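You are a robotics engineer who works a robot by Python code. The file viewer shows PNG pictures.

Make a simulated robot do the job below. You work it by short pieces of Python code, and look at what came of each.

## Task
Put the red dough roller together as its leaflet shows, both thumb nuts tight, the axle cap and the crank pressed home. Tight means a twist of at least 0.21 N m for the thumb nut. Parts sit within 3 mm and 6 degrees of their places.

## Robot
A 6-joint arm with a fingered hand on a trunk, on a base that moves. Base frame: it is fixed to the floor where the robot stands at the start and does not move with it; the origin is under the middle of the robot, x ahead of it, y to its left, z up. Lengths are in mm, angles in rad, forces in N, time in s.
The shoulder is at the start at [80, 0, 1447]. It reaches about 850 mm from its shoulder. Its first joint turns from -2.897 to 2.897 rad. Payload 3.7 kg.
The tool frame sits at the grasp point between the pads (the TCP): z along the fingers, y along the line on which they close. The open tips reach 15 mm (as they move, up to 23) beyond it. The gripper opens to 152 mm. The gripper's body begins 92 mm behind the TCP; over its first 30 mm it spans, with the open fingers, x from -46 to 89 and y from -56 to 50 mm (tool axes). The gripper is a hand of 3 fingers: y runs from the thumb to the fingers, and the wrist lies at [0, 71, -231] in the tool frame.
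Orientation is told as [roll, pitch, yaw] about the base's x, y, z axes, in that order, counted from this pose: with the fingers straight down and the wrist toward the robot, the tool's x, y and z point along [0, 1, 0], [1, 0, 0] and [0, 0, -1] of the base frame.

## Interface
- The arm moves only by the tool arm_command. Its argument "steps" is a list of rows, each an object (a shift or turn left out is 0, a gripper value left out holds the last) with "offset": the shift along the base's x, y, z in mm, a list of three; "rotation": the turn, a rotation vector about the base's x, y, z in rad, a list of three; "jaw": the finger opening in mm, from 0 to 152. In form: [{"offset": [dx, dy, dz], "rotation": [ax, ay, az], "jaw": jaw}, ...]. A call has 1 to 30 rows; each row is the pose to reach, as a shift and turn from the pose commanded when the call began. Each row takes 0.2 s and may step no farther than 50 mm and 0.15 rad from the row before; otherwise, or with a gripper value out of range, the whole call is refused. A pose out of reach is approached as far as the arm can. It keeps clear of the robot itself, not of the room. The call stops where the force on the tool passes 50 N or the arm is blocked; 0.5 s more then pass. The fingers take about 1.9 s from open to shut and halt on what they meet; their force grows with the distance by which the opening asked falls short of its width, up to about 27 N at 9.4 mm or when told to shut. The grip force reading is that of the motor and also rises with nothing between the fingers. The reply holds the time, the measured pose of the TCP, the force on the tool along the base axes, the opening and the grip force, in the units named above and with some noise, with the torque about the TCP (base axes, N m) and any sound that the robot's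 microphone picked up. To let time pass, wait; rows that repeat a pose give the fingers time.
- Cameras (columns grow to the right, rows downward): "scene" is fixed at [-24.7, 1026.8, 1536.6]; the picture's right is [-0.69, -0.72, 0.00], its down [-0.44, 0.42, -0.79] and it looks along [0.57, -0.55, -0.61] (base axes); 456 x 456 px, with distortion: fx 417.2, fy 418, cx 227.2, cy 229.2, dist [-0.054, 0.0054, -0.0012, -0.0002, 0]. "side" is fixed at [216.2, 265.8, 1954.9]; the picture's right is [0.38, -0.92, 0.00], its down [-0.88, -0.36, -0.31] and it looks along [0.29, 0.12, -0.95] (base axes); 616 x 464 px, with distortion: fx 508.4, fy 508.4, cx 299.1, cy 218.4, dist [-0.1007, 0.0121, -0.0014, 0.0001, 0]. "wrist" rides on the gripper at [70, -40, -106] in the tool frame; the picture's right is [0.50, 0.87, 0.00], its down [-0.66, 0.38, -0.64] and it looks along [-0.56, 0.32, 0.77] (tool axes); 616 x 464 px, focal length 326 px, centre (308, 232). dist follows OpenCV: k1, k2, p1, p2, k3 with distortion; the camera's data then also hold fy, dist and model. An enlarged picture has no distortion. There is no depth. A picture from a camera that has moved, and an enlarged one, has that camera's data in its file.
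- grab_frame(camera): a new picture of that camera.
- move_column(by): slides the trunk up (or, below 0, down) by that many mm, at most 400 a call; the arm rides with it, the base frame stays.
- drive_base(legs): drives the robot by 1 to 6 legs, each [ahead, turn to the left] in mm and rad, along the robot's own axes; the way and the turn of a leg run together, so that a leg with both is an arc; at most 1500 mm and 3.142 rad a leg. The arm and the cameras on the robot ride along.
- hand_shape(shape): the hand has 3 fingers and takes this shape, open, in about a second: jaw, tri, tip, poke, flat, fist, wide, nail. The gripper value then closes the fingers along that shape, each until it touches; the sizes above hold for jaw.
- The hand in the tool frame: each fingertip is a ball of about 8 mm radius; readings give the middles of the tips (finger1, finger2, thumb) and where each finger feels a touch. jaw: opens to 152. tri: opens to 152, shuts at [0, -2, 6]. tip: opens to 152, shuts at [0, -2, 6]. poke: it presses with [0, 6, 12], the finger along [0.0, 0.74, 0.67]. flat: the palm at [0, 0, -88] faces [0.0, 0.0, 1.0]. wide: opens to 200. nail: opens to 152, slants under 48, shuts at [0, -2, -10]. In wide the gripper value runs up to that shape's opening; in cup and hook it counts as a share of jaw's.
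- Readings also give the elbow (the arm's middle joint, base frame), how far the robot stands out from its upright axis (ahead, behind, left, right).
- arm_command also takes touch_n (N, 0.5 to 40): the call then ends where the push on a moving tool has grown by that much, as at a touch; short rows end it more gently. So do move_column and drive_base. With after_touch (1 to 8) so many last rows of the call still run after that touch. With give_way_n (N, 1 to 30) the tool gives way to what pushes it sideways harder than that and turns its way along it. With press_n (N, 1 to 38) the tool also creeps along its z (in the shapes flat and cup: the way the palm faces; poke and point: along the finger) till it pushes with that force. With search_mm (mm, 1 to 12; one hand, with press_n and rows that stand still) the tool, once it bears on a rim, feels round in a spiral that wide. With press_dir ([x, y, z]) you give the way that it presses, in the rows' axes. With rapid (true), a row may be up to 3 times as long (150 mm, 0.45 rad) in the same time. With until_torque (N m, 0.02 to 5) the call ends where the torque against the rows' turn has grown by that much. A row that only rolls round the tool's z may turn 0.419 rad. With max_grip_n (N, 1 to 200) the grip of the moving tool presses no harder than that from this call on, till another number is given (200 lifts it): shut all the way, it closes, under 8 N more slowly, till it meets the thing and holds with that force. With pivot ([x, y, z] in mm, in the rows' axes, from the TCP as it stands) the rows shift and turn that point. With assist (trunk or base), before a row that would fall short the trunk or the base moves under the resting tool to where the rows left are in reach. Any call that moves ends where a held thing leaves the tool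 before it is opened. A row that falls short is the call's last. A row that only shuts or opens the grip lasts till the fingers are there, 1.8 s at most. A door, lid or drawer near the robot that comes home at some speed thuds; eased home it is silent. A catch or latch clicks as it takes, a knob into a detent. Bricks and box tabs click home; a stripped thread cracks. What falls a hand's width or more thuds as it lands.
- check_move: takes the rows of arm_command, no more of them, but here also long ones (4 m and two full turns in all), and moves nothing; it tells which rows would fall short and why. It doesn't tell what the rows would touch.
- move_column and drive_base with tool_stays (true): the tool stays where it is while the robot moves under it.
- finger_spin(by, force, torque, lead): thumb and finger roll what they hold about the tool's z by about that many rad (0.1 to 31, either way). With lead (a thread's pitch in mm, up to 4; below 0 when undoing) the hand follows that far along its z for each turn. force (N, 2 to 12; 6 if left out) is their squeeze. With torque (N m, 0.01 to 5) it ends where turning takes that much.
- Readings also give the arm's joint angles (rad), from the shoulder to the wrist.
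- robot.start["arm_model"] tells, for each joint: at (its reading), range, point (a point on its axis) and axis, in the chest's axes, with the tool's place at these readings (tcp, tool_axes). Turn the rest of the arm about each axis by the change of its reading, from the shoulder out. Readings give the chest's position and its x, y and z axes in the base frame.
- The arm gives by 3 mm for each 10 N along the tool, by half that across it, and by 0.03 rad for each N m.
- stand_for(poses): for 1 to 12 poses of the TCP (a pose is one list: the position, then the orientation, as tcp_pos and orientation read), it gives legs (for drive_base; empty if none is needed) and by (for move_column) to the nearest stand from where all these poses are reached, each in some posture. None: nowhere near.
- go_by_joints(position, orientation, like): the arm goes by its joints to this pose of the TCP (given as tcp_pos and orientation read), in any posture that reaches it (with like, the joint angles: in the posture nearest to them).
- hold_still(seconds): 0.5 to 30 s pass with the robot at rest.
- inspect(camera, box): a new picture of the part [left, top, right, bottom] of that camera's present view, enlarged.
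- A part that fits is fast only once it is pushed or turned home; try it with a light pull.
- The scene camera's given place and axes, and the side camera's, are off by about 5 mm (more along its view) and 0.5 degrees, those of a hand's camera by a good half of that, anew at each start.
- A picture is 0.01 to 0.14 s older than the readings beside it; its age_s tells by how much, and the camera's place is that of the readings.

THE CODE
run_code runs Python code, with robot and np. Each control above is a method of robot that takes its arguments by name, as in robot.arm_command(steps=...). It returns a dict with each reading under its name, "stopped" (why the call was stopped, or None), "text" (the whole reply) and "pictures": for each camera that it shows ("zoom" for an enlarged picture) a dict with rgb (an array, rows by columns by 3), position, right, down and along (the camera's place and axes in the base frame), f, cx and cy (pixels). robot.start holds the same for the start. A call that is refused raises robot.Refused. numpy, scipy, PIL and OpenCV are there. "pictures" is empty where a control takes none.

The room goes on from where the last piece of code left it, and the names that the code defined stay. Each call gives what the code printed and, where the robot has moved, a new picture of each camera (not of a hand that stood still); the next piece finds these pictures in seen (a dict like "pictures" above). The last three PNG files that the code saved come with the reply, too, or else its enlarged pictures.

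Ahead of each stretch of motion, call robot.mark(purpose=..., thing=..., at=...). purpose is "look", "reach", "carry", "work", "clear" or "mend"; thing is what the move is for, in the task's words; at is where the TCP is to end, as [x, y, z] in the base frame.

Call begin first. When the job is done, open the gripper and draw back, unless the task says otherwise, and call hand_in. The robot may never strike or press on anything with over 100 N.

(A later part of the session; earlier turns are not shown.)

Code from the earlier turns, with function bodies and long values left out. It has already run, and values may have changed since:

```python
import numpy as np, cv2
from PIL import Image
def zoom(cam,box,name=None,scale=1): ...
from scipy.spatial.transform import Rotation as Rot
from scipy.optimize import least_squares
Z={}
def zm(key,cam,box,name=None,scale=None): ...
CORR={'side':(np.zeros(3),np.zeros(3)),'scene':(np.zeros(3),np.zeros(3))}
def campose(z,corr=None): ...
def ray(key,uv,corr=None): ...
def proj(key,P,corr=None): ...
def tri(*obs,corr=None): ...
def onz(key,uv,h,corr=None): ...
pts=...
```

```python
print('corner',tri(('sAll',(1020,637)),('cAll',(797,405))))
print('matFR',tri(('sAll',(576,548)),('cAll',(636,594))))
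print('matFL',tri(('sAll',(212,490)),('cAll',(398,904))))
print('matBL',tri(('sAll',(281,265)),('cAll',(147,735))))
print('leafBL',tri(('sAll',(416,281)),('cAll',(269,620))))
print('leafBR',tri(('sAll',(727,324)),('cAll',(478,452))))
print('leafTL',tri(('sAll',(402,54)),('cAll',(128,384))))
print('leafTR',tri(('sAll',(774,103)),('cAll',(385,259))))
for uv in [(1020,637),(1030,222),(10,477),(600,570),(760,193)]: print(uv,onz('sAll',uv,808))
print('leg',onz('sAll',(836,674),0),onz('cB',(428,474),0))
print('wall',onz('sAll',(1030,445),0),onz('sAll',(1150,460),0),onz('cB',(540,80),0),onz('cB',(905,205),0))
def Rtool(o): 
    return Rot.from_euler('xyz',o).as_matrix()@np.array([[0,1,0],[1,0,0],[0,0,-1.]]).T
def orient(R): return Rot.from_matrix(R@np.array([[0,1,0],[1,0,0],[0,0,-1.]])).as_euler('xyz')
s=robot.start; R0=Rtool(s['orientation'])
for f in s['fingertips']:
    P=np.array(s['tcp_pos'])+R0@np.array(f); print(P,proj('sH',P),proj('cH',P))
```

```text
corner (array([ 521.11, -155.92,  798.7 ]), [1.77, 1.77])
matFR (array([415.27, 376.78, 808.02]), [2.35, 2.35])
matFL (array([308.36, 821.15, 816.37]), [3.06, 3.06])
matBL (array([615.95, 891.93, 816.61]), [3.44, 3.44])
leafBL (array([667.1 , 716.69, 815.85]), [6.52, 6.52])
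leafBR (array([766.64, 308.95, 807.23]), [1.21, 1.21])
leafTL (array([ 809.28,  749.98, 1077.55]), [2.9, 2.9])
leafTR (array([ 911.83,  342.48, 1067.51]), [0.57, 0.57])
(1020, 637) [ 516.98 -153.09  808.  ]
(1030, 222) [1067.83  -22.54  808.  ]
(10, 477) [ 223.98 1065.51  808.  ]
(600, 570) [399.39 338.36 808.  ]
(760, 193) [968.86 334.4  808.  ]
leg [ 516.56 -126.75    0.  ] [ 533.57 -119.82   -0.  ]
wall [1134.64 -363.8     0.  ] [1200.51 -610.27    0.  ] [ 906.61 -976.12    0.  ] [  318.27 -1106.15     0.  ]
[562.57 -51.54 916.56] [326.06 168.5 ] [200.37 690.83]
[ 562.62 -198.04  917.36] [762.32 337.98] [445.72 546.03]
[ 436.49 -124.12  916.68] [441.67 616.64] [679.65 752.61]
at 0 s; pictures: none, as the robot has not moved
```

```python
OBS=[]  # (name,key,uv,sigma px)
def add(name,*o,sig=1.5):
    for k,uv in o: OBS.append((name,k,np.array(uv,float),sig))
for k in ['studL_top','studR_top','studL_base','studR_base']: add(k,*pts[k],sig=3)
for k in ['sockR','holeL','holeR','gear1','nut1','nut2','hub','handle','blk1']: add(k,*pts[k])
add('pBL',('sT',(235,80)),('cT',(24,401))); add('pBR',('sT',(830,172)),('cT',(341,136)))
add('pFR',('sT',(803,335)),('cT',(453,184))); add('pFL',('sT',(199,244)),('cT',(147,458)))
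add('gear2',('sG',(745,274)),('cT',(746,477))); add('blk2',('sG',(470,444)),('cT',(802,595)),sig=2)
add('gear1',('cT',(371,711))); add('nut1',('cT',(499,870)))
add('tBL',('sT',(254,353)),('cT',(270,441)),sig=2); add('tBR',('sT',(730,428)),('cT',(506,222)),sig=2)
LEVEL=[['pBL','pBR','pFR','pFL','holeL','holeR'],['gear1','gear2'],['nut1','nut2'],['blk1','blk2'],['studL_top','studR_top'],['studL_base','studR_base'],['tBL','tBR']]
KNOWN={}
for i,f in enumerate(s['fingertips']): KNOWN['f%d'%i]=np.array(s['tcp_pos'])+R0@np.array(f)
add('f0',('sH',(322,166)),('cH',(184,684)),sig=7); add('f1',('cH',(435,543)),sig=7); add('f2',('sH',(442,636)),('cH',(677,751)),sig=7)
CORR['wrist']=(np.zeros(3),np.zeros(3))
PT={}
def bundle(verbose=True):
    global CORR
    names=sorted({o[0] for o in OBS if o[0] not in KNOWN})
    for n in names:
        if n not in PT: PT[n]=tri(*[(o[1],o[2]) for o in OBS if o[0]==n])[0]
    cams=['side','scene','wrist']
    x0=np.concatenate([np.r_[CORR[c][0],CORR[c][1]*1000] for c in cams]+[PT[n] for n in names])
    def unpack(x):
        corr={c:(x[6*i:6*i+3],x[6*i+3:6*i+6]/1000) for i,c in enumerate(cams)}
        P={n:x[18+3*i:21+3*i] for i,n in enumerate(names)}; P.update(KNOWN); return corr,P
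    bykey={}
    for o in OBS: bykey.setdefault(o[1],[]).append(o)
    def res(x):
        corr,P=unpack(x); r=[]
        for k,os_ in bykey.items():
            uv=np.atleast_2d(proj(k,np.array([P[o[0]] for o in os_]),corr))
            r.append(((uv-np.array([o[2] for o in os_]))/np.array([[o[3]] for o in os_])).ravel())
        for c in cams:
            k=0.6 if c=='wrist' else 1
            r.append(corr[c][0]/(4*k)); r.append(corr[c][1]/(0.006*k))
        for L in LEVEL:
            zz=np.array([P[n][2] for n in L]); r.append((zz-zz.mean())/0.1)
        return np.concatenate(r)
    sol=least_squares(res,x0,loss='soft_l1',f_scale=2)
    CORR,P=unpack(sol.x); PT.update({n:P[n].copy() for n in names})
    if verbose:
        for c in cams: print(c,CORR[c][0],np.degrees(CORR[c][1]))
        print('cost',sol.cost,len(OBS))
        for n,k,uv,sg in OBS:
            e=proj(k,P[n])-uv
            if np.abs(e).max()>1.8*sg: print('  off',n,k,e)
bundle()
for n in PT: print(n,PT[n])
```

```text
side [ 0.63  0.5  -4.99] [-0.09 -0.21  0.01]
scene [-0.84  1.82 -0.58] [-0.2   0.33  0.03]
wrist [-0. -0.  0.] [-0.  0.  0.]
cost 10.853338973858481 49
blk1 [352.85 722.06 833.51]
blk2 [409.35 500.63 833.49]
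gear1 [478.09 631.19 820.24]
gear2 [470.06 463.3  820.23]
handle [455.39 738.45 902.03]
holeL [657.84 621.04 837.28]
holeR [655.41 453.62 837.28]
hub [441.04 801.31 846.74]
nut1 [399.96 646.96 825.13]
nut2 [390.86 815.31 825.13]
pBL [662.09 634.69 837.26]
pBR [704.15 452.52 837.28]
pFL [607.92 621.24 837.27]
pFR [650.97 439.8  837.26]
sockR [809.63  18.6  896.64]
studL_base [832.68 174.86 951.12]
studL_top [832.64 175.16 967.68]
studR_base [823.2    8.11 951.12]
studR_top [823.16   8.55 967.67]
tBL [579.71 588.76 843.68]
tBR [612.5  447.21 843.68]
at 0 s; pictures: none, as the robot has not moved
```

```python
def T(*o): 
    X,e=tri(*o); return X,e
for n,o in {
'dkL':(('sR',(120,447)),('cR',(259,763))),'dkR':(('sR',(986,580)),('cR',(848,215))),
'ltL':(('sR',(192,207)),('cR',(65,637))),'ltR':(('sR',(951,320)),('cR',(610,170))),
'matFR':(('sAll',(576,548)),('cAll',(636,594))),'matFL':(('sAll',(212,490)),('cAll',(398,904))),'corner':(('sAll',(1020,637)),('cAll',(797,405))),
'tFL':(('sT',(191,633)),('cT',(484,543))),'tFR':(('sT',(682,712)),('cT',(708,307))),
'tFLb':(('sT',(196,646)),('cT',(484,571))),
'cap':(('sG',(167,256)),('cT',(596,713))),
'Lpl_nearTopOut1':(('sF',(262,218)),('cF',(353,330))),'Lpl_nearTopOut2':(('sF',(255,289)),('cF',(413,345))),
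'Lpl_nearTopIn1':(('sF',(305,224)),('cF',(371,314))),'Lpl_nearTopIn2':(('sF',(298,296)),('cF',(432,332))),
'Lpl_footOut':(('sF',(136,540)),('cF',(457,739))),'Lpl_kneeOut':(('sF',(176,443)),('cF',(423,610))),
'Rpl_footIn':(('sF',(655,640)),('cF',(711,540))),'Rpl_kneeIn':(('sF',(709,544)),('cF',(684,421))),
'Rpl_farTopIn1':(('sF',(841,184)),('cF',(519,119))),
}.items(): print(n,*T(*o))
zm('sF1','side',[410,120,465,200],'a.png');zm('sF2','side',[470,135,525,210],'b.png')
```

```text
dkL [517.5  854.64 829.13] [0.78, 0.78]
dkR [570.52 631.71 826.52] [0.16, 0.16]
ltL [585.63 870.69 828.97] [0.68, 0.68]
ltR [633.17 671.72 827.26] [0.02, 0.02]
matFR [416.58 373.95 803.64] [1.49, 1.49]
matFL [310.38 819.72 807.14] [0.45, 0.45]
corner [ 521.56 -157.54  797.98] [2.3, 2.3]
tFL [492.13 568.33 843.53] [0.17, 0.17]
tFR [525.81 425.98 842.5 ] [0.5, 0.5]
tFLb [492.13 568.68 830.64] [0.07, 0.07]
cap [423.98 581.81 825.5 ] [0.44, 0.44]
Lpl_nearTopOut1 [801.68 175.78 950.25] [0.81, 0.81]
Lpl_nearTopOut2 [779.66 171.2  951.3 ] [0.2, 0.2]
Lpl_nearTopIn1 [804.94 164.09 950.34] [0.42, 0.42]
Lpl_nearTopIn2 [782.9  159.27 950.39] [0.08, 0.08]
Lpl_footOut [757.73 166.67 818.3 ] [0.03, 0.03]
Lpl_kneeOut [772.54 169.17 860.64] [0.12, 0.12]
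Rpl_footIn [788.04   7.19 818.04] [0.01, 0.01]
Rpl_kneeIn [802.75   9.96 859.61] [0.55, 0.55]
Rpl_farTopIn1 [872.77  26.47 952.65] [2.08, 2.08]
at 0 s; pictures: a.png, b.png
```

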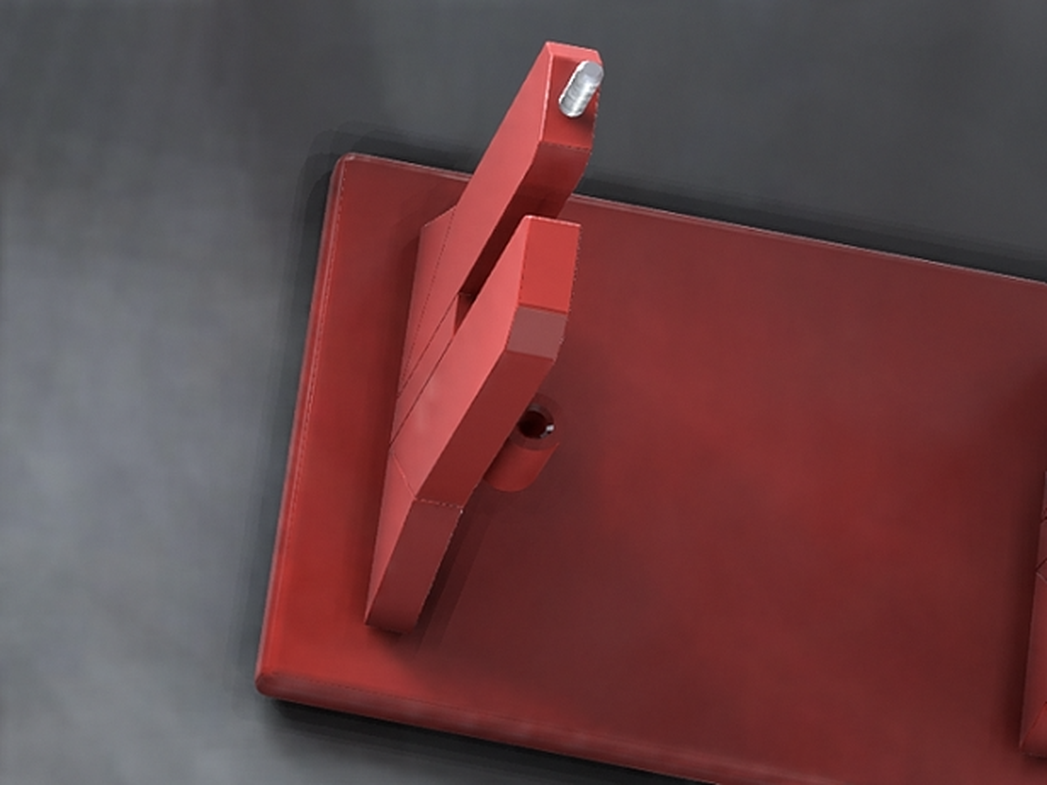

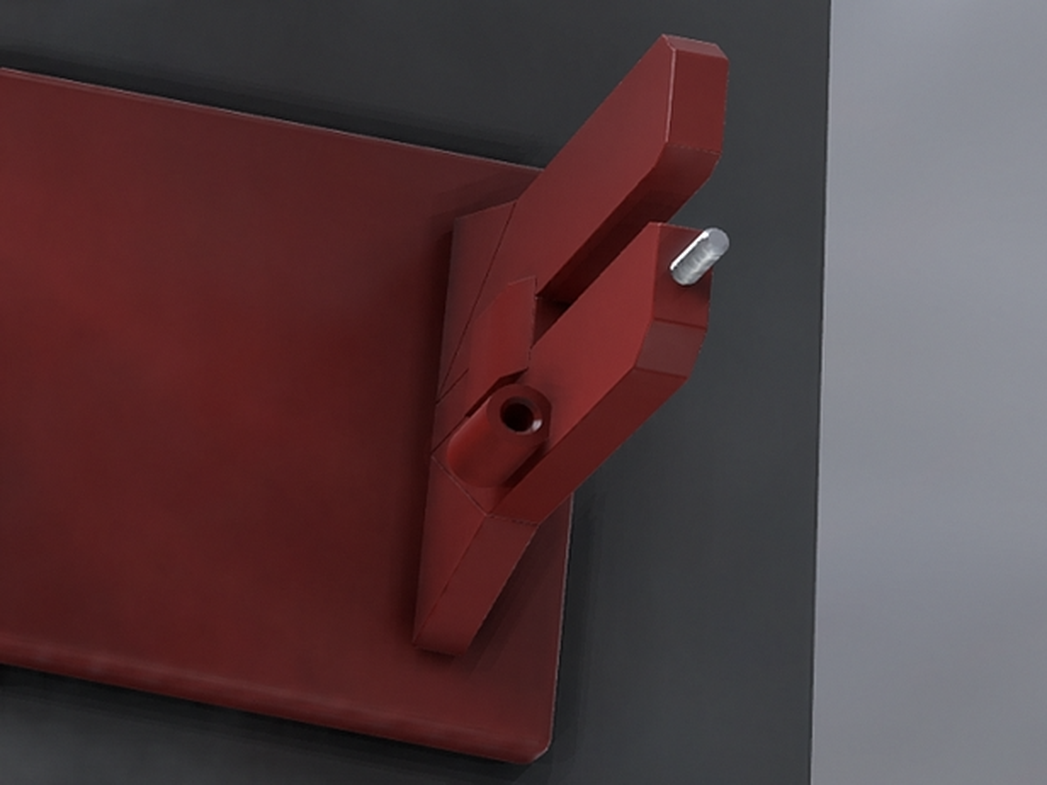

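```python
L=[onz('sF1',p,951.1) for p in [(547,42),(598,49),(541,142),(591,150),(526,216),(580,223),(518,305),(571,314)]]
Rr=[onz('sF2',p,951.1) for p in [(675,48),(727,57),(667,146),(720,155),(662,224),(714,232),(654,318),(706,327)]]
L=np.array(L);Rr=np.array(Rr)
d=L.mean(0)-Rr.mean(0); psi=np.arctan2(-d[0],d[1]); Fc=(L.mean(0)+Rr.mean(0))/2
print(np.degrees(psi),np.linalg.norm(d),Fc)
def Rz(a): return Rot.from_euler('z',a).as_matrix()
def toF(P): return (np.array(P)-np.r_[Fc[:2],0])@Rz(psi)
def fromF(p): return np.array(p,float)@Rz(psi).T+np.r_[Fc[:2],0]
print(toF(L),toF(Rr))
for n in ['studL_top','studR_top','sockR']: print(n,toF(PT[n]))
print('sockL',toF(onz('sF1',(536,422),896.6)),'sockR',toF(onz('sF2',(518,413),896.6)))
def onplane(key,uv,P0,nrm):
    p,d=ray(key,uv); return p+d*np.dot(np.array(P0)-p,nrm)/np.dot(d,nrm)
V=Rz(psi)[:,1]; U=Rz(psi)[:,0]
for uv in [(301,516),(334,523),(304,321),(340,348),(217,305),(432,378),(218,541),(423,610),(180,636),(457,739)]: print(uv,toF(onplane('cF',uv,fromF([0,87,0]),V)))
for uv in [(556,330),(612,346),(548,357),(605,373),(546,407),(603,424)]: print('pad',uv,toF(onplane('cF',uv,fromF([0,-75,0]),V)),toF(onplane('cF',uv,fromF([0,-70,0]),V)))
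for uv in [(345,156),(257,680)]: print(toF(onz('sF1',uv,818)))
print(toF(onz('sF2',(550,745),818)))
```

```text
10.385444546206372 162.53592368085137 [828.41  91.89 951.1 ]
[[ 34.14  88.31 951.1 ]
 [ 34.83  76.71 951.1 ]
 [  8.53  86.45 951.1 ]
 [  8.92  75.12 951.1 ]
 [-10.7   87.42 951.1 ]
 [ -9.86  75.29 951.1 ]
 [-33.09  86.36 951.1 ]
 [-32.78  74.48 951.1 ]] [[ 32.3  -75.37 951.1 ]
 [ 32.51 -86.4  951.1 ]
 [  8.73 -75.58 951.1 ]
 [  9.   -86.74 951.1 ]
 [ -9.76 -76.02 951.1 ]
 [ -9.29 -86.9  951.1 ]
 [-31.87 -76.15 951.1 ]
 [-31.62 -86.98 951.1 ]]
studL_top [ 19.17  81.14 967.68]
studR_top [-20.19 -81.03 967.67]
sockR [-31.69 -68.7  896.64]
sockL [-32.96  67.73 896.6 ] sockR [-31.75 -68.31 896.6 ]
(301, 516) [  6.24  87.   879.39]
(334, 523) [ -6.57  87.   881.05]
(304, 321) [  6.56  87.   947.52]
(340, 348) [ -7.16  87.   942.41]
(217, 305) [ 39.88  87.   943.27]
(432, 378) [-41.35  87.   942.5 ]
(218, 541) [ 38.93  87.   859.53]
(423, 610) [-41.48  87.   861.28]
(180, 636) [ 54.34  87.   818.48]
(457, 739) [-56.44  87.   818.82]
pad (556, 330) [ 11.88 -75.   878.61] [  8.91 -70.   881.47]
pad (612, 346) [-10.78 -75.   879.27] [-13.65 -70.   882.12]
pad (548, 357) [ 14.45 -75.   867.59] [ 11.47 -70.   870.49]
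pad (605, 373) [ -8.74 -75.   868.45] [-11.62 -70.   871.35]
pad (546, 407) [ 14.07 -75.   848.45] [ 11.09 -70.   851.44]
pad (603, 424) [ -9.33 -75.   849.09] [-12.21 -70.   852.08]
[ 70.96 109.09 818.  ]
[-76.97 110.45 818.  ]
[ -73.51 -109.16  818.  ]
at 0 s; pictures: none, as the robot has not moved
```

```python
psi=np.radians(10.6); Fc=np.array([828.2,91.8,951.1]); V=Rz(psi)[:,1]; U=Rz(psi)[:,0]
def circ(c,ax,r,n=48):
    ax=np.array(ax,float); ax/=np.linalg.norm(ax); a=np.cross(ax,[0,0,1.]) if abs(ax[2])<.9 else np.cross(ax,[1.,0,0]); a/=np.linalg.norm(a); b=np.cross(ax,a)
    t=np.linspace(0,2*np.pi,n+1); return np.array(c)+r*(np.outer(np.cos(t),a)+np.outer(np.sin(t),b))
def box(c,R,h):
    c=np.array(c,float); out=[]
    for i in range(3):
        j,k=(i+1)%3,(i+2)%3
        for a in(-1,1):
            for b in(-1,1):
                p=c+a*h[j]*R[:,j]+b*h[k]*R[:,k]; out.append(np.array([p-h[i]*R[:,i],p+h[i]*R[:,i]]))
    return out
def overlay(key,lines,name,col=(255,255,0),crop=None,up=1,gamma=1):
    im=Z[key]['big'].copy()
    if gamma!=1: im=(255*(im/255.)**gamma).astype(np.uint8)
    x0=y0=0
    if crop: x0,y0,x1,y1=crop; im=im[y0:y1,x0:x1].copy()
    if up!=1: im=cv2.resize(im,None,fx=up,fy=up,interpolation=cv2.INTER_CUBIC)
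    for l in lines:
        uv=(np.atleast_2d(proj(key,np.array(l)))-[x0,y0]+.5)*up-.5
        if len(uv)==1: cv2.drawMarker(im,tuple(int(round(a)) for a in uv[0]),col,cv2.MARKER_CROSS,9,1)
        else: cv2.polylines(im,[np.round(uv*16).astype(np.int32)],False,col,1,cv2.LINE_AA,4)
    if name: Image.fromarray(im).save(name)
    return im
def roller_lines(c,ax,long_,R=19,hl=69,short=89,r=6):
    c=np.array(c);ax=np.array(ax)
    return [circ(c+ax*hl,ax,R),circ(c-ax*hl,ax,R),circ(c+ax*hl,ax,r),circ(c-ax*hl,ax,r),circ(c+ax*short,ax,r),circ(c-ax*long_,ax,r)]
pm=np.radians(13.3); tm=Rz(pm)[:,1]; nm=Rz(pm)[:,0]
dk=np.array([517.5,854.6,827.8])-tm*88; lt=np.array([585.6,870.7,827.8])-tm*88
ls=roller_lines(dk,tm,142)+roller_lines(lt,tm,118)
overlay('sR',ls,'a.png',gamma=.7); overlay('cR',ls,'b.png',gamma=.7); print(dk,lt)
```

```text
[537.74 768.96 827.8 ] [605.84 785.06 827.8 ]
at 0 s; pictures: a.png, b.png
```

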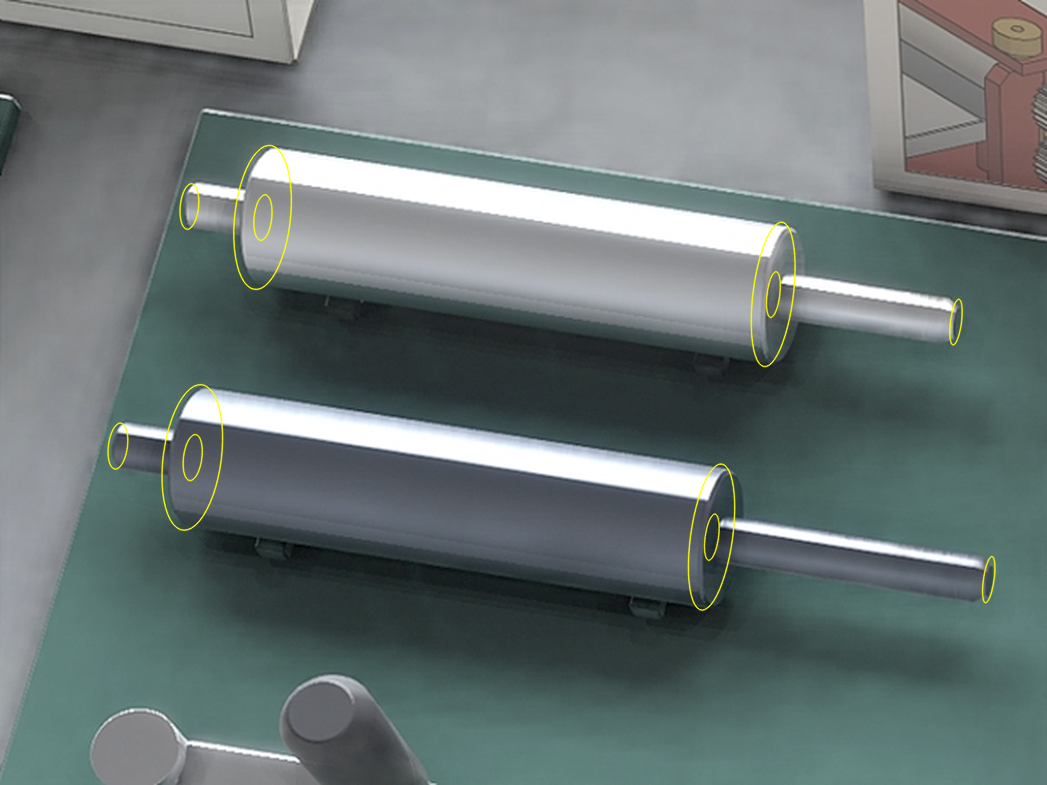

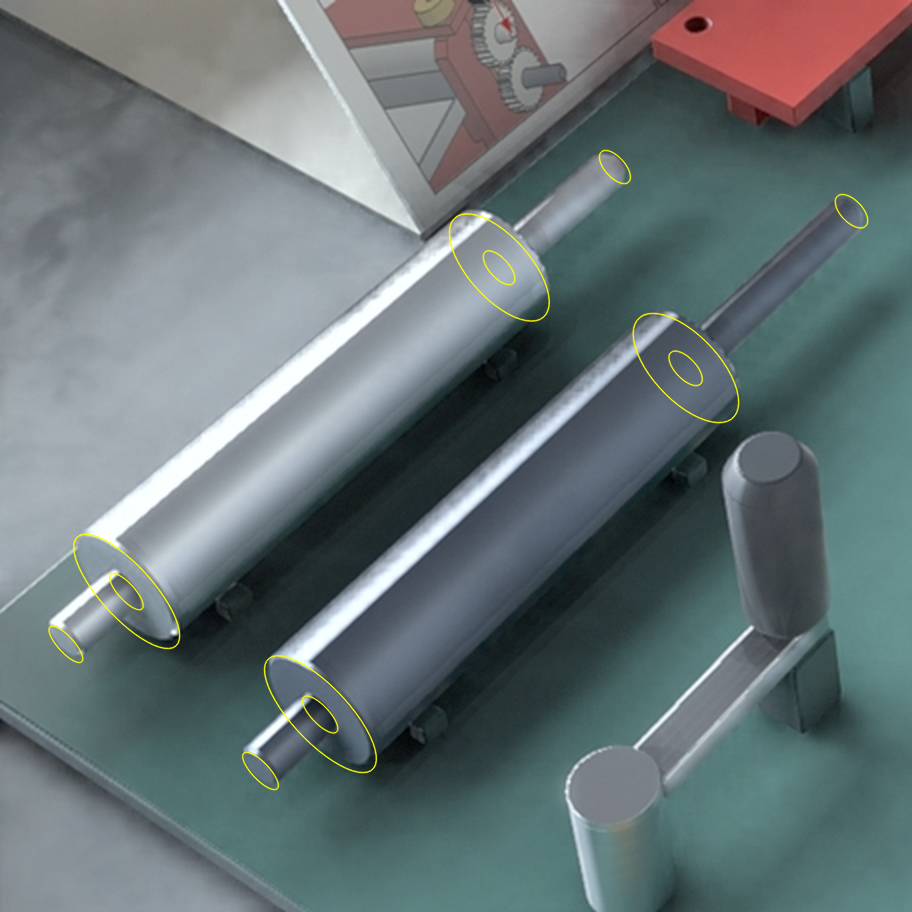

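```python
dk=dk-tm*2.2; lt=lt-tm*2.2
AM=robot.start['arm_model']; JI=[0,1,3,4,5,6]
qa=np.array(AM['at'])[JI]; qr=np.array(AM['range'])[JI]; jp=np.array(AM['point'])[JI]; ja=np.array(AM['axis'])[JI]; ja/=np.linalg.norm(ja,axis=1)[:,None]
tcp0=np.array(AM['tcp']); Rt0=np.array(AM['tool_axes']).T
def rod(a,t):
    K=np.array([[0,-a[2],a[1]],[a[2],0,-a[0]],[-a[1],a[0],0]]); return np.eye(3)+np.sin(t)*K+(1-np.cos(t))*K@K
def fk(q):
    R=np.eye(3);t=np.zeros(3);P=[];A=[]
    for i in range(6):
        P.append(R@jp[i]+t);A.append(R@ja[i])
        Ri=rod(ja[i],q[i]-qa[i]); t=t+R@(jp[i]-Ri@jp[i]); R=R@Ri
    return R@tcp0+t,R@Rt0,np.array(P),np.array(A)
W_t=Rt0.T@(jp[4]-tcp0); a7_t=Rt0.T@ja[5]
L1=np.linalg.norm(jp[2]-jp[1]); L2=np.linalg.norm(jp[4]-jp[2])
def _pitch(v): return np.arctan2(v[2],np.hypot(v[0],v[1]))
p1_0=_pitch(jp[2]-jp[1]); p2_0=_pitch(jp[4]-jp[2]); az0=np.arctan2(jp[4][1]-jp[1][1],jp[4][0]-jp[1][0])
print(W_t,a7_t,L1,L2,p1_0,p2_0,_pitch(ja[3]))
def wrap(a): return (a+np.pi)%(2*np.pi)-np.pi
def ik(P,R,stand):
    # stand=(x,y,heading,chest z); returns list of (q,wrist distance,elbow)
    C=np.array([stand[0],stand[1],stand[3]]); Rb=Rz(stand[2])
    p=Rb.T@(np.array(P)-C); Rl=Rb.T@R; w=p+Rl@W_t-jp[1]; D=np.linalg.norm(w)
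    if D>L1+L2-.5 or D<250: return [],D
    q=qa.copy(); q[0]=qa[0]-wrap(np.arctan2(w[1],w[0])-az0)
    al=np.arccos((L1**2+D**2-L2**2)/(2*L1*D)); be=np.pi-np.arccos((L1**2+L2**2-D**2)/(2*L1*L2))
    p1=_pitch(w)-al; q[1]=qa[1]+p1-p1_0; q[2]=qa[2]+be-(p2_0-p1_0)
    R3=rod(ja[0],q[0]-qa[0])@rod(ja[1],q[1]-qa[1])@rod(ja[2],q[2]-qa[2])
    M=R3.T@Rl@Rt0.T; a=M@ja[5]; out=[]
    ang=np.arccos(np.clip(a@ja[3],-1,1)); ang0=np.arccos(ja[5]@ja[3])
    def sang(ax,u,v):
        u=u-ax*(u@ax);v=v-ax*(v@ax);return np.arctan2(ax@np.cross(u,v),u@v)
    for d6 in (ang0-ang,ang0+ang):
        qq=q.copy(); qq[4]=qa[4]+d6; b=rod(ja[4],d6)@ja[5]; d5=sang(ja[3],b,a); qq[3]=wrap(qa[3]+d5)
        N=(rod(ja[3],d5)@rod(ja[4],d6)).T@M; qq[5]=wrap(qa[5]+sang(ja[5],ja[4],N@ja[4]))
        el=C+Rb@fk(qq)[2][2]; out.append((qq,min((qq-qr[:,0]).min(),(qr[:,1]-qq).min()),el))
    return out,D
print(ik(s['tcp_pos'],R0,(0,0,0,1446.5)))
def Rdown(yaw): return Rtool([0,0,yaw])
def tab(d,s_,z=0): return nm*(467+d)+tm*s_+np.array([0,0,z])
def totab(P): return np.array([np.dot(P,nm)-467,np.dot(P,tm),P[2]])
for n in ['blk1','blk2','gear1','gear2','hub','nut1','nut2','pBL','pFR','studL_top','studR_top']: print(n,totab(PT[n]))
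print(totab(dk),totab(lt),totab(Fc),totab([517,-153,808]),totab([224,1065.5,808]))
def report(name,P,R,stand):
    o,D=ik(P,R,stand)
    print(name,'D=%.0f'%D,*[('q',np.round(q,2),'m %.2f'%m,'el',np.round(totab(el))) for q,m,el in o[:1]], 'flip m %.2f'%o[1][1] if o else '')
B=tab(-282,160); st=(B[0],B[1],pm,1190)
for y in (120,-120,60,-60):
    print('--',y); yy=np.radians(y)
    report('dk',dk,Rdown(pm+yy),st); report('lt',lt,Rdown(pm+yy),st); report('place',fromF([0,0,886]),Rdown(psi+yy),st); report('placeHi',fromF([0,0,990]),Rdown(psi+yy),st)
```

```text
[   0.    70.7 -230.6] [ 0.   -0.64  0.77] 343.15094346366004 264.0071400549614 -0.6132746798490998 -0.3721579767219142 -0.23907536227777962
([(array([ 0.24,  0.85,  0.49, -0.17, -2.02, -0.26]), np.float64(-0.009476149500875497), array([ 351.64,  -66.38, 1247.87])), (array([0.24, 0.85, 0.49, 2.97, 2.02, 2.88]), np.float64(-1.056541790321274), array([ 351.64,  -66.38, 1247.87]))], np.float64(602.4645970989288))
blk1 [ 42.5  621.51 833.51]
blk2 [ 46.54 393.03 833.49]
gear1 [143.47 504.28 820.24]
gear2 [ 97.03 342.74 820.23]
hub [146.55 678.36 846.74]
nut1 [ 71.07 537.6  825.13]
nut2 [100.94 703.52 825.13]
pBL [323.34 465.35 837.26]
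pFR [267.69 278.25 837.26]
studL_top [383.6  -21.09 967.68]
studR_top [ 336.05 -181.05  967.67]
[233.22 622.43 827.8 ] [303.2  622.43 827.8 ] [ 360.11 -101.19  951.1 ] [   0.94 -267.83  808.  ] [ -3.89 985.39 808.  ]
-- 120
dk D=672 
lt D=716 
place D=570 ('q', array([ 0.36,  1.03,  0.94, -0.45, -1.43, -2.47]), 'm 0.53', 'el', array([  89.,   51., 1046.])) flip m -0.47
placeHi D=567 ('q', array([ 0.36,  1.2 ,  0.98, -0.45, -1.62, -2.56]), 'm 0.39', 'el', array([ 108.,   44., 1100.])) flip m -0.66
-- -120
dk D=582 ('q', array([-0.79,  0.99,  0.82,  0.18, -1.13,  2.86]), 'm 0.14', 'el', array([  12.,  375., 1031.])) flip m -0.17
lt D=632 
place D=619 
placeHi D=615 
-- 60
dk D=716 
lt D=764 
place D=638 
placeHi D=634 
-- -60
dk D=632 
lt D=686 
place D=681 
placeHi D=678
at 0 s; pictures: none, as the robot has not moved
```

```python
print('shelfmat',[totab(tri(*o)[0]) for o in [(('sAll',(832,659)),('cB',(423,432))),(('sAll',(583,620)),('cB',(240,741)))]])
print('leg',totab(onz('sAll',(836,674),0)),totab(onz('cB',(428,474),0)))
for z_ in (100,130,160): print(z_,totab(onz('cB',(434,424),z_)),totab(onz('cB',(158,908),z_)),totab(onz('sAll',(836,664),z_)),totab(onz('sAll',(300,548),z_)))
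for n,o in {'leafBL':(('sAll',(416,281)),('cAll',(269,620))),'leafBR':(('sAll',(727,324)),('cAll',(478,452))),'leafTL':(('sAll',(402,54)),('cAll',(128,384))),'leafTR':(('sAll',(774,103)),('cAll',(385,259)))}.items(): print(n,totab(tri(*o)[0]))
def zat(key,cam,P,half,name=None,scale=None):
    z0=robot.start['pictures'][cam] if cam!='wrist' else robot.grab_frame(camera='wrist')['pictures']['wrist']
    z0=dict(z0); z0['cam']=cam; p,R=campose(z0); q=(np.array(P)-p)@R; xy=q[:2]/q[2]
    if 'dist' in z0:
        r2=xy@xy; xy=xy*(1+z0['dist'][0]*r2+z0['dist'][1]*r2*r2)
    u,v=xy*z0['f']+[z0['cx'],z0['cy']]; H,W=z0['rgb'].shape[:2]; hy=half*H/W
    u=np.clip(u,half,W-half); v=np.clip(v,hy,H-hy)
    return zm(key,cam,[round(u-half),round(v-hy),round(u+half),round(v+hy)],name,scale)
def cropat(key,P,h=110,up=3,lines=(),gamma=1):
    u,v=np.round(proj(key,P)).astype(int); H,W=Z[key]['big'].shape[:2]
    u=int(np.clip(u,h,W-h)); v=int(np.clip(v,h,H-h))
    return overlay(key,lines,None,crop=(u-h,v-h,u+h,v+h),up=up,gamma=gamma)
def sheet(ims,name,cols=2):
    h=max(i.shape[0] for i in ims);w=max(i.shape[1] for i in ims);rows=(len(ims)+cols-1)//cols
    S=np.zeros((h*rows,w*cols,3),np.uint8)
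    for k,i in enumerate(ims): S[(k//cols)*h:(k//cols)*h+i.shape[0],(k%cols)*w:(k%cols)*w+i.shape[1]]=i
    Image.fromarray(S).save(name)
for k,a,b in [('sS',(324,556),(396,521)),('sS',(347,610),(421,573)),('sG',(450,383),(416,474)),('sG',(524,406),(487,496))]:
    A,B_=onz(k,a,835),onz(k,b,835); print(A,B_,np.linalg.norm(A-B_),np.degrees(np.arctan2(*(B_-A)[1::-1])))
zat('sb1','side',PT['blk1'],30);zat('cb1','scene',PT['blk1'],25);zat('sb2','side',PT['blk2'],30);zat('cb2','scene',PT['blk2'],25)
sheet([cropat(k,PT[n]-[0,0,12],130,2) for k,n in [('sb1','blk1'),('cb1','blk1'),('sb2','blk2'),('cb2','blk2')]],'a.png')
print([Z[k]['f'] for k in ['sb1','cb1']])
```

```text
shelfmat [array([  27.5 , -211.02,  106.95]), array([ 26.73, 267.91, 103.02])]
leg [  13.4  -245.69    0.  ] [  15.12 -240.63    0.  ]
100 [  21.27 -236.63  100.  ] [ 16.47 453.99 100.  ] [  21.19 -220.82  100.  ] [ 73.44 841.72 100.  ]
130 [  15.49 -210.65  130.  ] [ 10.8  465.54 130.  ] [  17.69 -213.84  130.  ] [ 69.09 831.46 130.  ]
160 [   9.72 -184.67  160.  ] [  5.12 477.09 160.  ] [  14.19 -206.87  160.  ] [ 64.74 821.21 160.  ]
leafBL [350.44 541.57 807.19]
leafBR [352.03 120.98 801.87]
leafTL [ 497.16  542.12 1070.67]
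leafTR [ 501.84  121.01 1062.75]
[350.69 735.09 835.  ] [366.69 721.94 835.  ] 20.71838699628522 -39.399778271191366
[339.87 722.29 835.  ] [356.49 708.93 835.  ] 21.31942456925899 -38.81471100987974
[419.67 509.78 835.  ] [398.51 508.04 835.  ] 21.231756064920265 -175.28344224636444
[421.17 492.83 835.  ] [399.99 491.86 835.  ] 21.209738276136658 -177.40286160253098
[5039.6, 3733.4]
at 0 s; pictures: a.png
```

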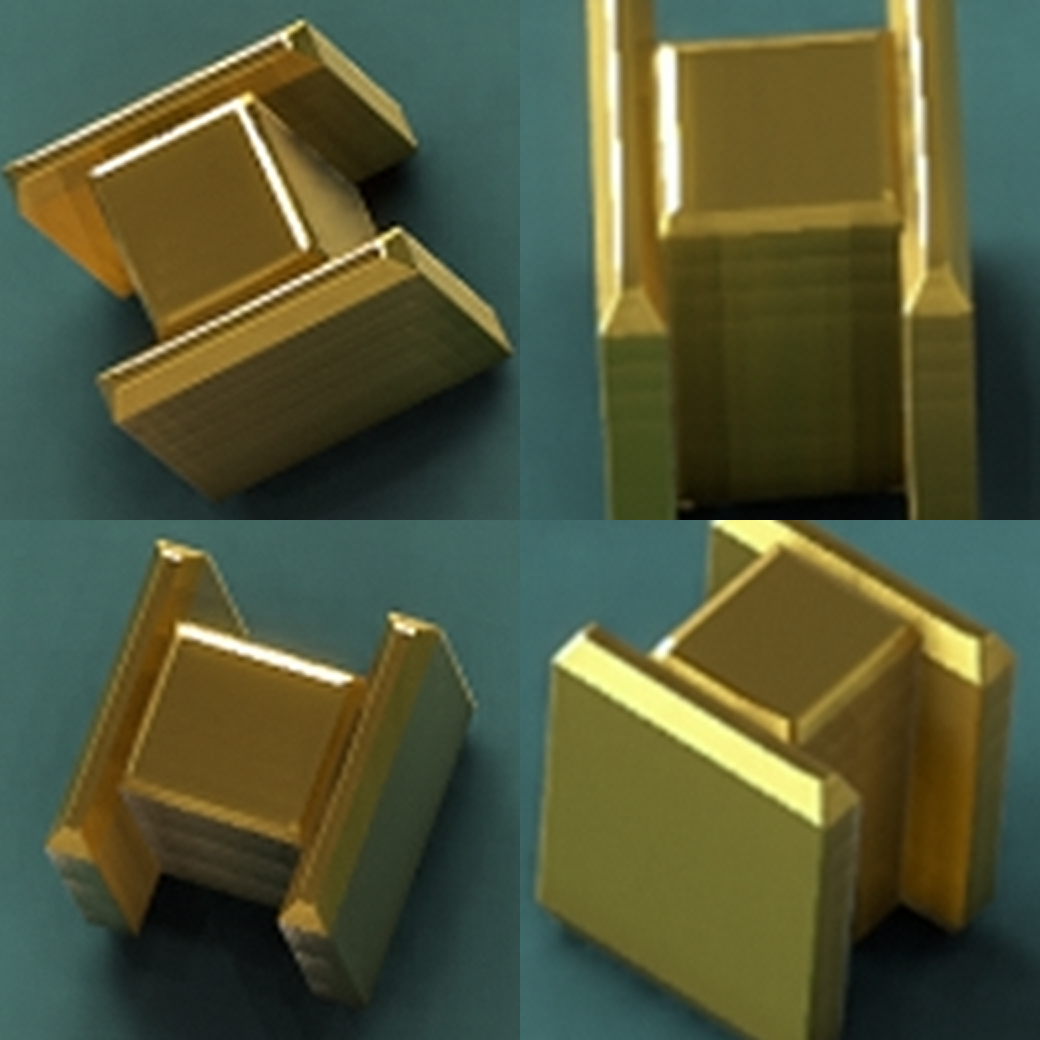

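```python
rs=[robot.grab_frame(camera='wrist') for i in range(6)]
print(rs[0].keys()); print(rs[0]['text'])
for r in rs: print(r['pictures']['wrist']['position'],r['pictures']['wrist']['along'].round(4).tolist(),r.get('tcp_pos'))
print(robot.check_move(steps=[{'offset':[0,0,10]}])['text'])
print(robot.start['text'][:1500])
```

```text
dict_keys(['stopped', 'text', 'taken', 'pictures'])
taken
[ 479.   -55.5 1028.9] [0.3205, -0.5592, -0.7645] None
[ 479.   -55.5 1028.9] [0.3205, -0.5592, -0.7645] None
[ 479.   -55.5 1028.9] [0.3205, -0.5592, -0.7645] None
[ 479.   -55.5 1028.9] [0.3205, -0.5592, -0.7645] None
[ 479.   -55.5 1028.9] [0.3205, -0.5592, -0.7645] None
[ 479.   -55.5 1028.9] [0.3205, -0.5592, -0.7645] None
would fall short: row 1 (row 1: joint 5 at its end (1 is at the shoulder); short by 8.0 mm and 0.0 rad; no clear posture reaches the last pose from here; it does with the tool turned by [0.0, -0.524, 0.0] rad about the base axes; with assist the robot looks for a place from which the rows are in reach)
fingertips at the last pose, as now bent (base frame): [[563.0, -52.0, 927.0], [563.0, -198.0, 927.0], [437.0, -125.0, 927.0]]
time_s: 0.0
tcp_pos: [520.1, -124.9, 922.7]
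orientation: [0.0, 0.001, -0.001]
contact_force: [0.8, -0.1, -0.1]
wrist_torque: [0.02, -0.02, 0.01]
gripper_width: 152.0
grip_force: 0.0
shape: jaw
fingertips: [[73.4, 42.4, 6.1], [-73.1, 42.6, 5.3], [0.7, -83.6, 6.1]]
joint angles: [0.239, 0.855, 0.0, 0.476, -0.169, -2.011, -0.258]
elbow: [353.9, -69.3, 1248.0]
trunk travel left (down, up): [-807.0, 33.0]
robot x, y, heading: [1.8, 0.1, -0.006]
stands out: [648.0, 268.0, 304.0, 304.0]
chest position: [-0.4, -0.5, 1446.2]
chest axes: [[1.0, 0.0, 0.0], [0.0, 1.0, 0.0], [0.0, 0.0, 1.0]]
at 0 s; pictures: scene, wrist, side
```

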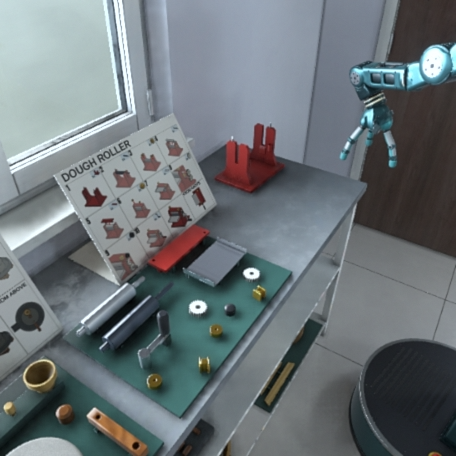

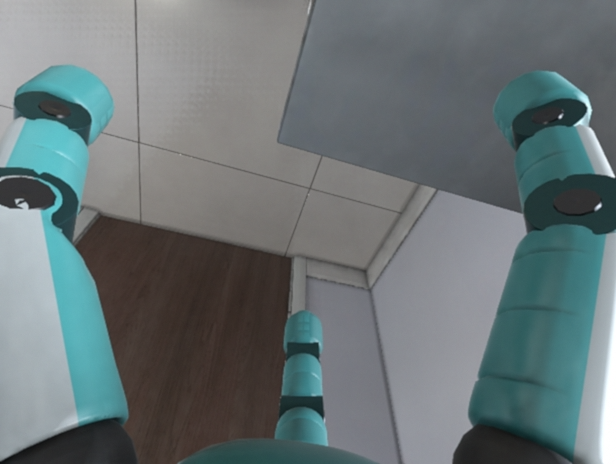

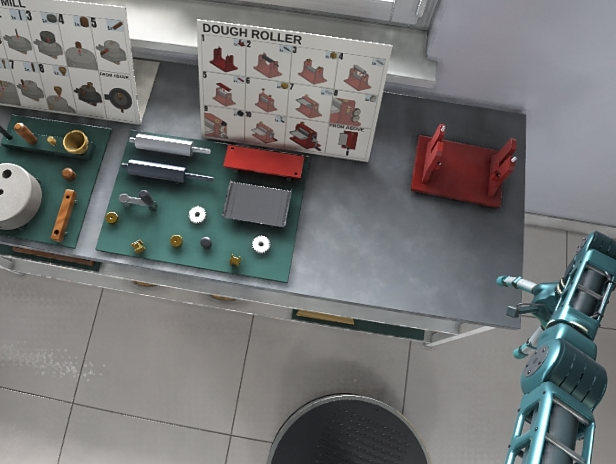

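```python
def tilt(R,axis,deg): return Rot.from_rotvec(np.array(axis)*np.radians(deg)).as_matrix()@R
r_=np.radians
def stand(d,s_,h,z): B=tab(d,s_); return (B[0],B[1],pm+r_(h),z)
for S0 in (130,):
  for zc in (1180,):
    H1=stand(-278,S0,35,zc); H2=stand(-278,S0,-25,zc)
    for t in (0,12,18):
        report('dk t%d'%t,dk,tilt(Rdown(pm+r_(-120)),-tm,t),H1)
        report('lt t%d'%t,lt,tilt(Rdown(pm+r_(-120)),-tm,t),H1)
    for t in (18,25,30):
        report('place t%d'%t,fromF([0,0,886]),tilt(Rdown(psi+r_(-120)),-V,t),H1)
    for y in (-150,-90,-30,150,90):
        report('blk2 %d'%y,PT['blk2'],Rdown(r_(3.7+y)),H2); report('blk1 %d'%y,PT['blk1'],Rdown(r_(-39+y)),H2)
        report('  R',fromF([0,-81,915]),Rdown(psi+r_(y)),H2); report('  L',fromF([0,81,915]),Rdown(psi+r_(y)),H2)
    pc=(PT['holeL']+PT['holeR'])/2
    for y in (-120,120,180):
        report('plate %d'%y,pc,Rdown(pm+r_(y)),H2); report('  place',fromF([0,0,957]),Rdown(psi+r_(y)),H2)
```

```text
dk t0 D=576 ('q', array([-0.14,  0.97,  0.88,  0.2 , -1.19,  2.84]), 'm 0.16', 'el', array([   8.,  383., 1017.])) flip m -0.23
lt t0 D=628 
dk t12 D=546 ('q', array([-0.2 ,  0.83,  1.15,  0.04, -1.16,  2.84]), 'm 0.16', 'el', array([-24., 376., 975.])) flip m -0.24
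lt t12 D=595 ('q', array([-0.12,  1.07,  0.64,  0.13, -0.89,  2.72]), 'm 0.29', 'el', array([  23.,  386., 1046.])) flip m -0.15
dk t18 D=534 ('q', array([-0.24,  0.77,  1.23, -0.04, -1.11,  2.84]), 'm 0.16', 'el', array([-39., 372., 959.])) flip m -0.24
lt t18 D=581 ('q', array([-0.14,  0.96,  0.83,  0.04, -0.9 ,  2.73]), 'm 0.27', 'el', array([   6.,  381., 1014.])) flip m -0.23
place t18 D=579 ('q', array([ 1.23,  1.05,  0.86,  0.87, -1.63,  1.6 ]), 'm 0.37', 'el', array([  42.,   -7., 1041.])) flip m -0.67
place t25 D=561 ('q', array([ 1.26,  0.95,  1.03,  0.94, -1.61,  1.58]), 'm 0.39', 'el', array([  25.,   -3., 1009.])) flip m -0.65
place t30 D=550 ('q', array([ 1.27,  0.88,  1.12,  0.99, -1.58,  1.54]), 'm 0.42', 'el', array([ 13.,  -0., 990.])) flip m -0.62
blk2 -150 D=349 ('q', array([-1.41,  0.35,  2.18, -0.4 , -1.9 , -2.78]), 'm 0.11', 'el', array([-121.,  220.,  871.])) flip m -0.94
blk1 -150 D=593 ('q', array([-1.69,  1.08,  0.67, -0.71, -1.76, -1.64]), 'm 0.25', 'el', array([-106.,  398., 1051.])) flip m -0.80
  R D=589 ('q', array([ 0.12,  1.19,  0.73,  0.59, -1.53,  2.2 ]), 'm 0.48', 'el', array([  75.,  -78., 1087.])) flip m -0.57
  L D=529 ('q', array([-0.15,  0.96,  1.27,  0.46, -1.67,  2.56]), 'm 0.33', 'el', array([  82.,   12., 1013.])) flip m -0.71
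blk2 -90 D=350 ('q', array([-1.19,  0.35,  2.17,  0.42, -1.9 ,  2.76]), 'm 0.10', 'el', array([-96., 199., 871.])) flip m -0.94
blk1 -90 D=532 ('q', array([-1.63,  0.81,  1.25, -0.34, -1.45, -2.67]), 'm 0.33', 'el', array([-105.,  349.,  971.])) flip m -0.49
  R D=660 
  L D=597 ('q', array([-0.12,  1.25,  0.6 ,  0.73, -1.96,  1.55]), 'm 0.05', 'el', array([ 113.,   -9., 1107.])) flip m -1.00
blk2 -30 D=413 ('q', array([-1.12,  0.49,  1.9 ,  0.97, -2.27,  2.08]), 'm -0.26', 'el', array([-56., 219., 896.])) flip m -1.31
blk1 -30 D=536 ('q', array([-1.49,  0.83,  1.23,  0.4 , -1.47,  2.57]), 'm 0.43', 'el', array([-70., 335., 974.])) flip m -0.51
  R D=698 
  L D=649 
blk2 150 D=411 ('q', array([-1.48,  0.49,  1.91, -0.96, -2.26, -2.09]), 'm -0.25', 'el', array([-110.,  262.,  895.])) flip m -1.30
blk1 150 D=652 
  R D=558 ('q', array([ 0.01,  1.05,  1.05, -0.08, -1.41, -3.03]), 'm -0.03', 'el', array([  78.,  -39., 1042.])) flip m -0.45
  L D=517 ('q', array([-0.28,  0.93,  1.35, -0.26, -1.62, -2.83]), 'm 0.18', 'el', array([  85.,   52., 1003.])) flip m -0.66
blk2 90 D=466 ('q', array([-1.38,  0.62,  1.64, -0.91, -2.77, -1.24]), 'm -0.77', 'el', array([-72., 281., 924.])) flip m -1.81
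blk1 90 D=655 
  R D=603 ('q', array([-0.08,  1.31,  0.47, -0.66, -1.54, -1.94]), 'm 0.43', 'el', array([ 113.,  -21., 1126.])) flip m -0.58
  L D=576 ('q', array([-0.36,  1.13,  0.89, -0.74, -1.89, -1.89]), 'm 0.12', 'el', array([ 117.,   70., 1065.])) flip m -0.93
plate -120 D=525 ('q', array([-0.87,  0.8 ,  1.3 ,  0.38, -1.5 ,  2.62]), 'm 0.39', 'el', array([ 39., 209., 967.])) flip m -0.54
  place D=587 ('q', array([ 0.02,  1.25,  0.76,  0.72, -1.83,  1.95]), 'm 0.17', 'el', array([  96.,  -51., 1107.])) flip m -0.87
plate 120 D=586 ('q', array([-1.06,  1.04,  0.77, -0.72, -1.82, -1.65]), 'm 0.18', 'el', array([  48.,  279., 1038.])) flip m -0.86
  place D=550 ('q', array([-0.19,  1.1 ,  1.12, -0.51, -1.7 , -2.5 ]), 'm 0.31', 'el', array([ 105.,   18., 1057.])) flip m -0.74
plate 180 D=523 ('q', array([-1.01,  0.79,  1.31, -0.36, -1.49, -2.66]), 'm 0.35', 'el', array([ 20., 241., 965.])) flip m -0.53
  place D=532 ('q', array([-0.06,  1.05,  1.25,  0.21, -1.63,  2.9 ]), 'm 0.10', 'el', array([  86.,  -18., 1040.])) flip m -0.67
at 0 s; pictures: none, as the robot has not moved
```

```python
from scipy.spatial.transform import Slerp
from scipy.interpolate import PchipInterpolator
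LAST=dict(robot.start); LOG=[]
def upd(r,show=True):
    global LAST
    LAST=r; LOG.append({k:v for k,v in r.items() if k!='pictures'})
    if show:
        extra={k:v for k,v in r.items() if k not in('text','pictures','time_s','tcp_pos','orientation','contact_force','wrist_torque','gripper_width','grip_force','shape','fingertips','joint angles','elbow','trunk travel left (down, up)','robot x, y, heading','stands out','chest position','chest axes','stopped')}
        print('t',r['time_s'],'tcp',r['tcp_pos'],'o',r['orientation'],'F',r['contact_force'],'T',r['wrist_torque'],'w',r['gripper_width'],'gf',r['grip_force'],'\n  tips',r['fingertips'],'q',r['joint angles'],'chest z',r['chest position'][2],'\n  stopped:',r['stopped'],extra)
    return r
def pose(): return np.array(LAST['tcp_pos'],float),Rtool(LAST['orientation'])
def curstand():
    c=LAST['chest position']; a=LAST['chest axes'][0]; return (c[0],c[1],np.arctan2(a[1],a[0]),c[2])
def path(way,step=45,rstep=0.13,blend=25,ease=True,start=None):
    # way: list of (P,R or None,jaw or None); rounded corners, eased ends
    P0,R0_=start or pose(); Ps=[P0];Rs=[R0_];Js=[None]
    for w in way:
        Ps.append(np.array(w[0],float)); Rs.append(w[1] if len(w)>1 and w[1] is not None else Rs[-1]); Js.append(w[2] if len(w)>2 else None)
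    cost=[max(np.linalg.norm(Ps[i+1]-Ps[i])/step,Rot.from_matrix(Rs[i+1]@Rs[i].T).magnitude()/rstep,1e-3) for i in range(len(way))]
    S=np.r_[0,np.cumsum(cost)]; sl=Slerp(S,Rot.from_matrix(Rs)); Ps=np.array(Ps)
    def pos(u): return np.array([np.interp(u,S,Ps[:,k]) for k in range(3)]).T
    N=int(np.ceil(S[-1]+(1.0 if ease and S[-1]>1 else 0)-1e-6)); N=max(N,1)
    v=np.ones(N)
    if ease and N>2: v[0]=v[-1]=0.5
    u=np.cumsum(v)/v.sum()*S[-1]; u[-1]=S[-1]; out=[]; b=blend/step
    jw=[LAST['gripper_width']]
    for j in Js[1:]: jw.append(j if j is not None else jw[-1])
    first=next((i for i,j in enumerate(Js) if j is not None),None)
    for x in u:
        h=min(b,x,S[-1]-x); p=pos(np.linspace(x-h,x+h,9)).mean(0)
        j=None if first is None or x<=S[first-1] else float(np.interp(x,S,jw))
        out.append((p,sl(min(x,S[-1])).as_matrix(),j))
    return out
def rows_of(pl,start=None):
    P0,R0_=start or pose(); rows=[]
    for p,R,j in pl:
        row={'offset':(p-P0).round(2).tolist(),'rotation':Rot.from_matrix(R@R0_.T).as_rotvec().round(5).tolist()}
        if j is not None: row['jaw']=round(float(j),1)
        rows.append(row)
    return rows
def vet(pl,st=None):
    st=st or curstand(); Dm=0;mm=9;el=None;qs=[]
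    for p,R,j in pl:
        o,D=ik(p,R,st); Dm=max(Dm,D)
        if not o: mm=-9; continue
        mm=min(mm,o[0][1]); qs.append(o[0][0])
        if el is None or o[0][2][2]<el[2]: el=o[0][2]
    qs=np.array(qs); dq=np.abs(np.diff(qs,axis=0)).max() if len(qs)>1 else 0
    print('rows',len(pl),'Dmax %.0f'%Dm,'joint margin %.2f'%mm,'max dq %.2f'%dq,'lowest elbow',None if el is None else totab(el).round())
    return mm>0.02 and Dm<604 and dq<1
def run(pl,check=True,**kw):
    rows=rows_of(pl)
    if check:
        t=robot.check_move(steps=rows)['text']
        if 'would fall short' in t: print(t); raise RuntimeError('short')
    return upd(robot.arm_command(steps=rows,**kw))
B=tab(-278,130); print(B,np.hypot(*B[:2]),np.arctan2(B[1],B[0]))
robot.mark(purpose='reach',thing='dark roller',at=dk.round().tolist())
r=upd(robot.drive_base(legs=[[0,float(np.arctan2(B[1],B[0]))],[float(np.hypot(*B[:2])),0]]))
print(r['text']); print(totab(np.array(r['chest position'])))
```

```text
[154.02 169.99   0.  ] 229.39267643061316 0.8346406539342687
t 4.6 tcp [598.0, 480.4, 923.1] o [0.001, 0.001, 0.841] F [-0.7, -0.7, 0.4] T [0.02, 0.01, 0.02] w 152.0 gf 0.1 
  tips [[73.4, 42.4, 6.1], [-73.1, 42.6, 5.3], [0.7, -83.6, 6.1]] q [0.239, 0.855, 0.0, 0.475, -0.169, -2.009, -0.258] chest z 1446.5 
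  stopped: None {}
time_s: 4.6
tcp_pos: [598.0, 480.4, 923.1]
orientation: [0.001, 0.001, 0.841]
contact_force: [-0.7, -0.7, 0.4]
wrist_torque: [0.02, 0.01, 0.02]
gripper_width: 152.0
grip_force: 0.1
shape: jaw
fingertips: [[73.4, 42.4, 6.1], [-73.1, 42.6, 5.3], [0.7, -83.6, 6.1]]
joint angles: [0.239, 0.855, 0.0, 0.475, -0.169, -2.009, -0.258]
elbow: [442.8, 395.5, 1250.3]
trunk travel left (down, up): [-807.0, 33.0]
robot x, y, heading: [157.0, 176.4, 0.842]
stands out: [648.0, 268.0, 304.0, 304.0]
chest position: [157.7, 174.6, 1446.5]
chest axes: [[0.666, 0.746, 0.0004], [-0.746, 0.666, 0.0001], [-0.0002, -0.0004, 1.0]]
[-273.36  133.64 1446.5 ]
at 5 s; pictures: scene, wrist, side
```

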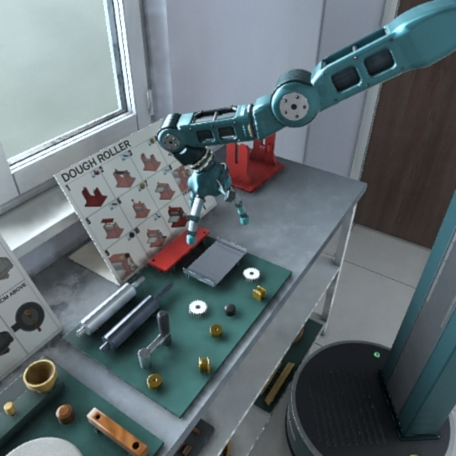

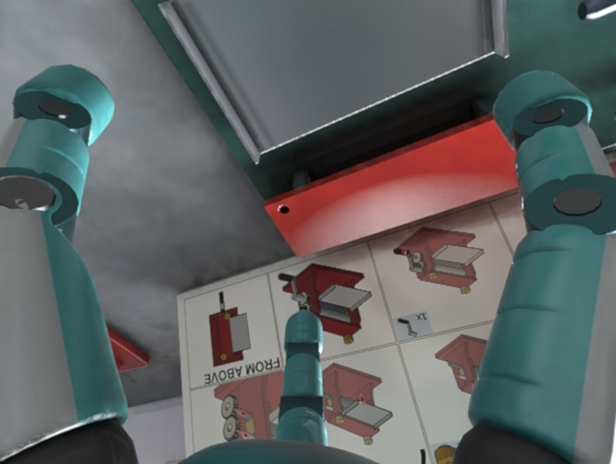

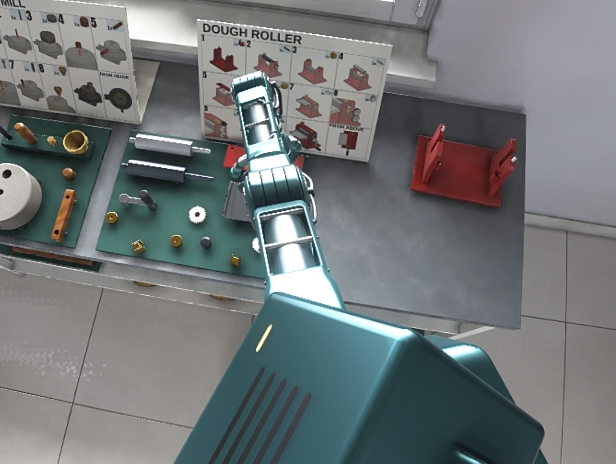

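```python
zm('w1','wrist',[130,0,560,324],'a.png',2)
overlay('w1',[[PT[n]] for n in ['pBL','pBR','pFL','pFR','holeL','holeR','tBL','tBR']],'a.png')
for n in ['pBR','pFR','holeR','tBL','tBR']: print(n,proj('w1',PT[n]))
zm('cH2','scene',[165,150,265,250],'b.png')
P,R=pose(); print([proj('cH2',P+R@np.array(f)) for f in LAST['fingertips']])
print({k:v for k,v in Z['w1'].items() if k not in('rgb','big')})
```

```text
pBR [492.88 743.3 ]
pFR [399.84 606.27]
holeR [456.26 611.1 ]
tBL [1074.24  185.44]
tBR [381.27 482.83]
[array([256.17, 830.02]), array([270.58, 505.08]), array([726.33, 653.2 ])]
{'position': array([ 516.8,  496.9, 1030.5]), 'right': array([ 0.2 ,  0.98, -0.  ]), 'down': array([ 0.75, -0.16,  0.64]), 'along': array([ 0.63, -0.13, -0.77]), 'f': 467.1, 'cx': 255.0, 'cy': 332.2, 'age_s': 0.036, 'sx': 2.0, 'sy': 2.0, 'cam': 'wrist'}
at 5 s; pictures: a.png, b.png
```

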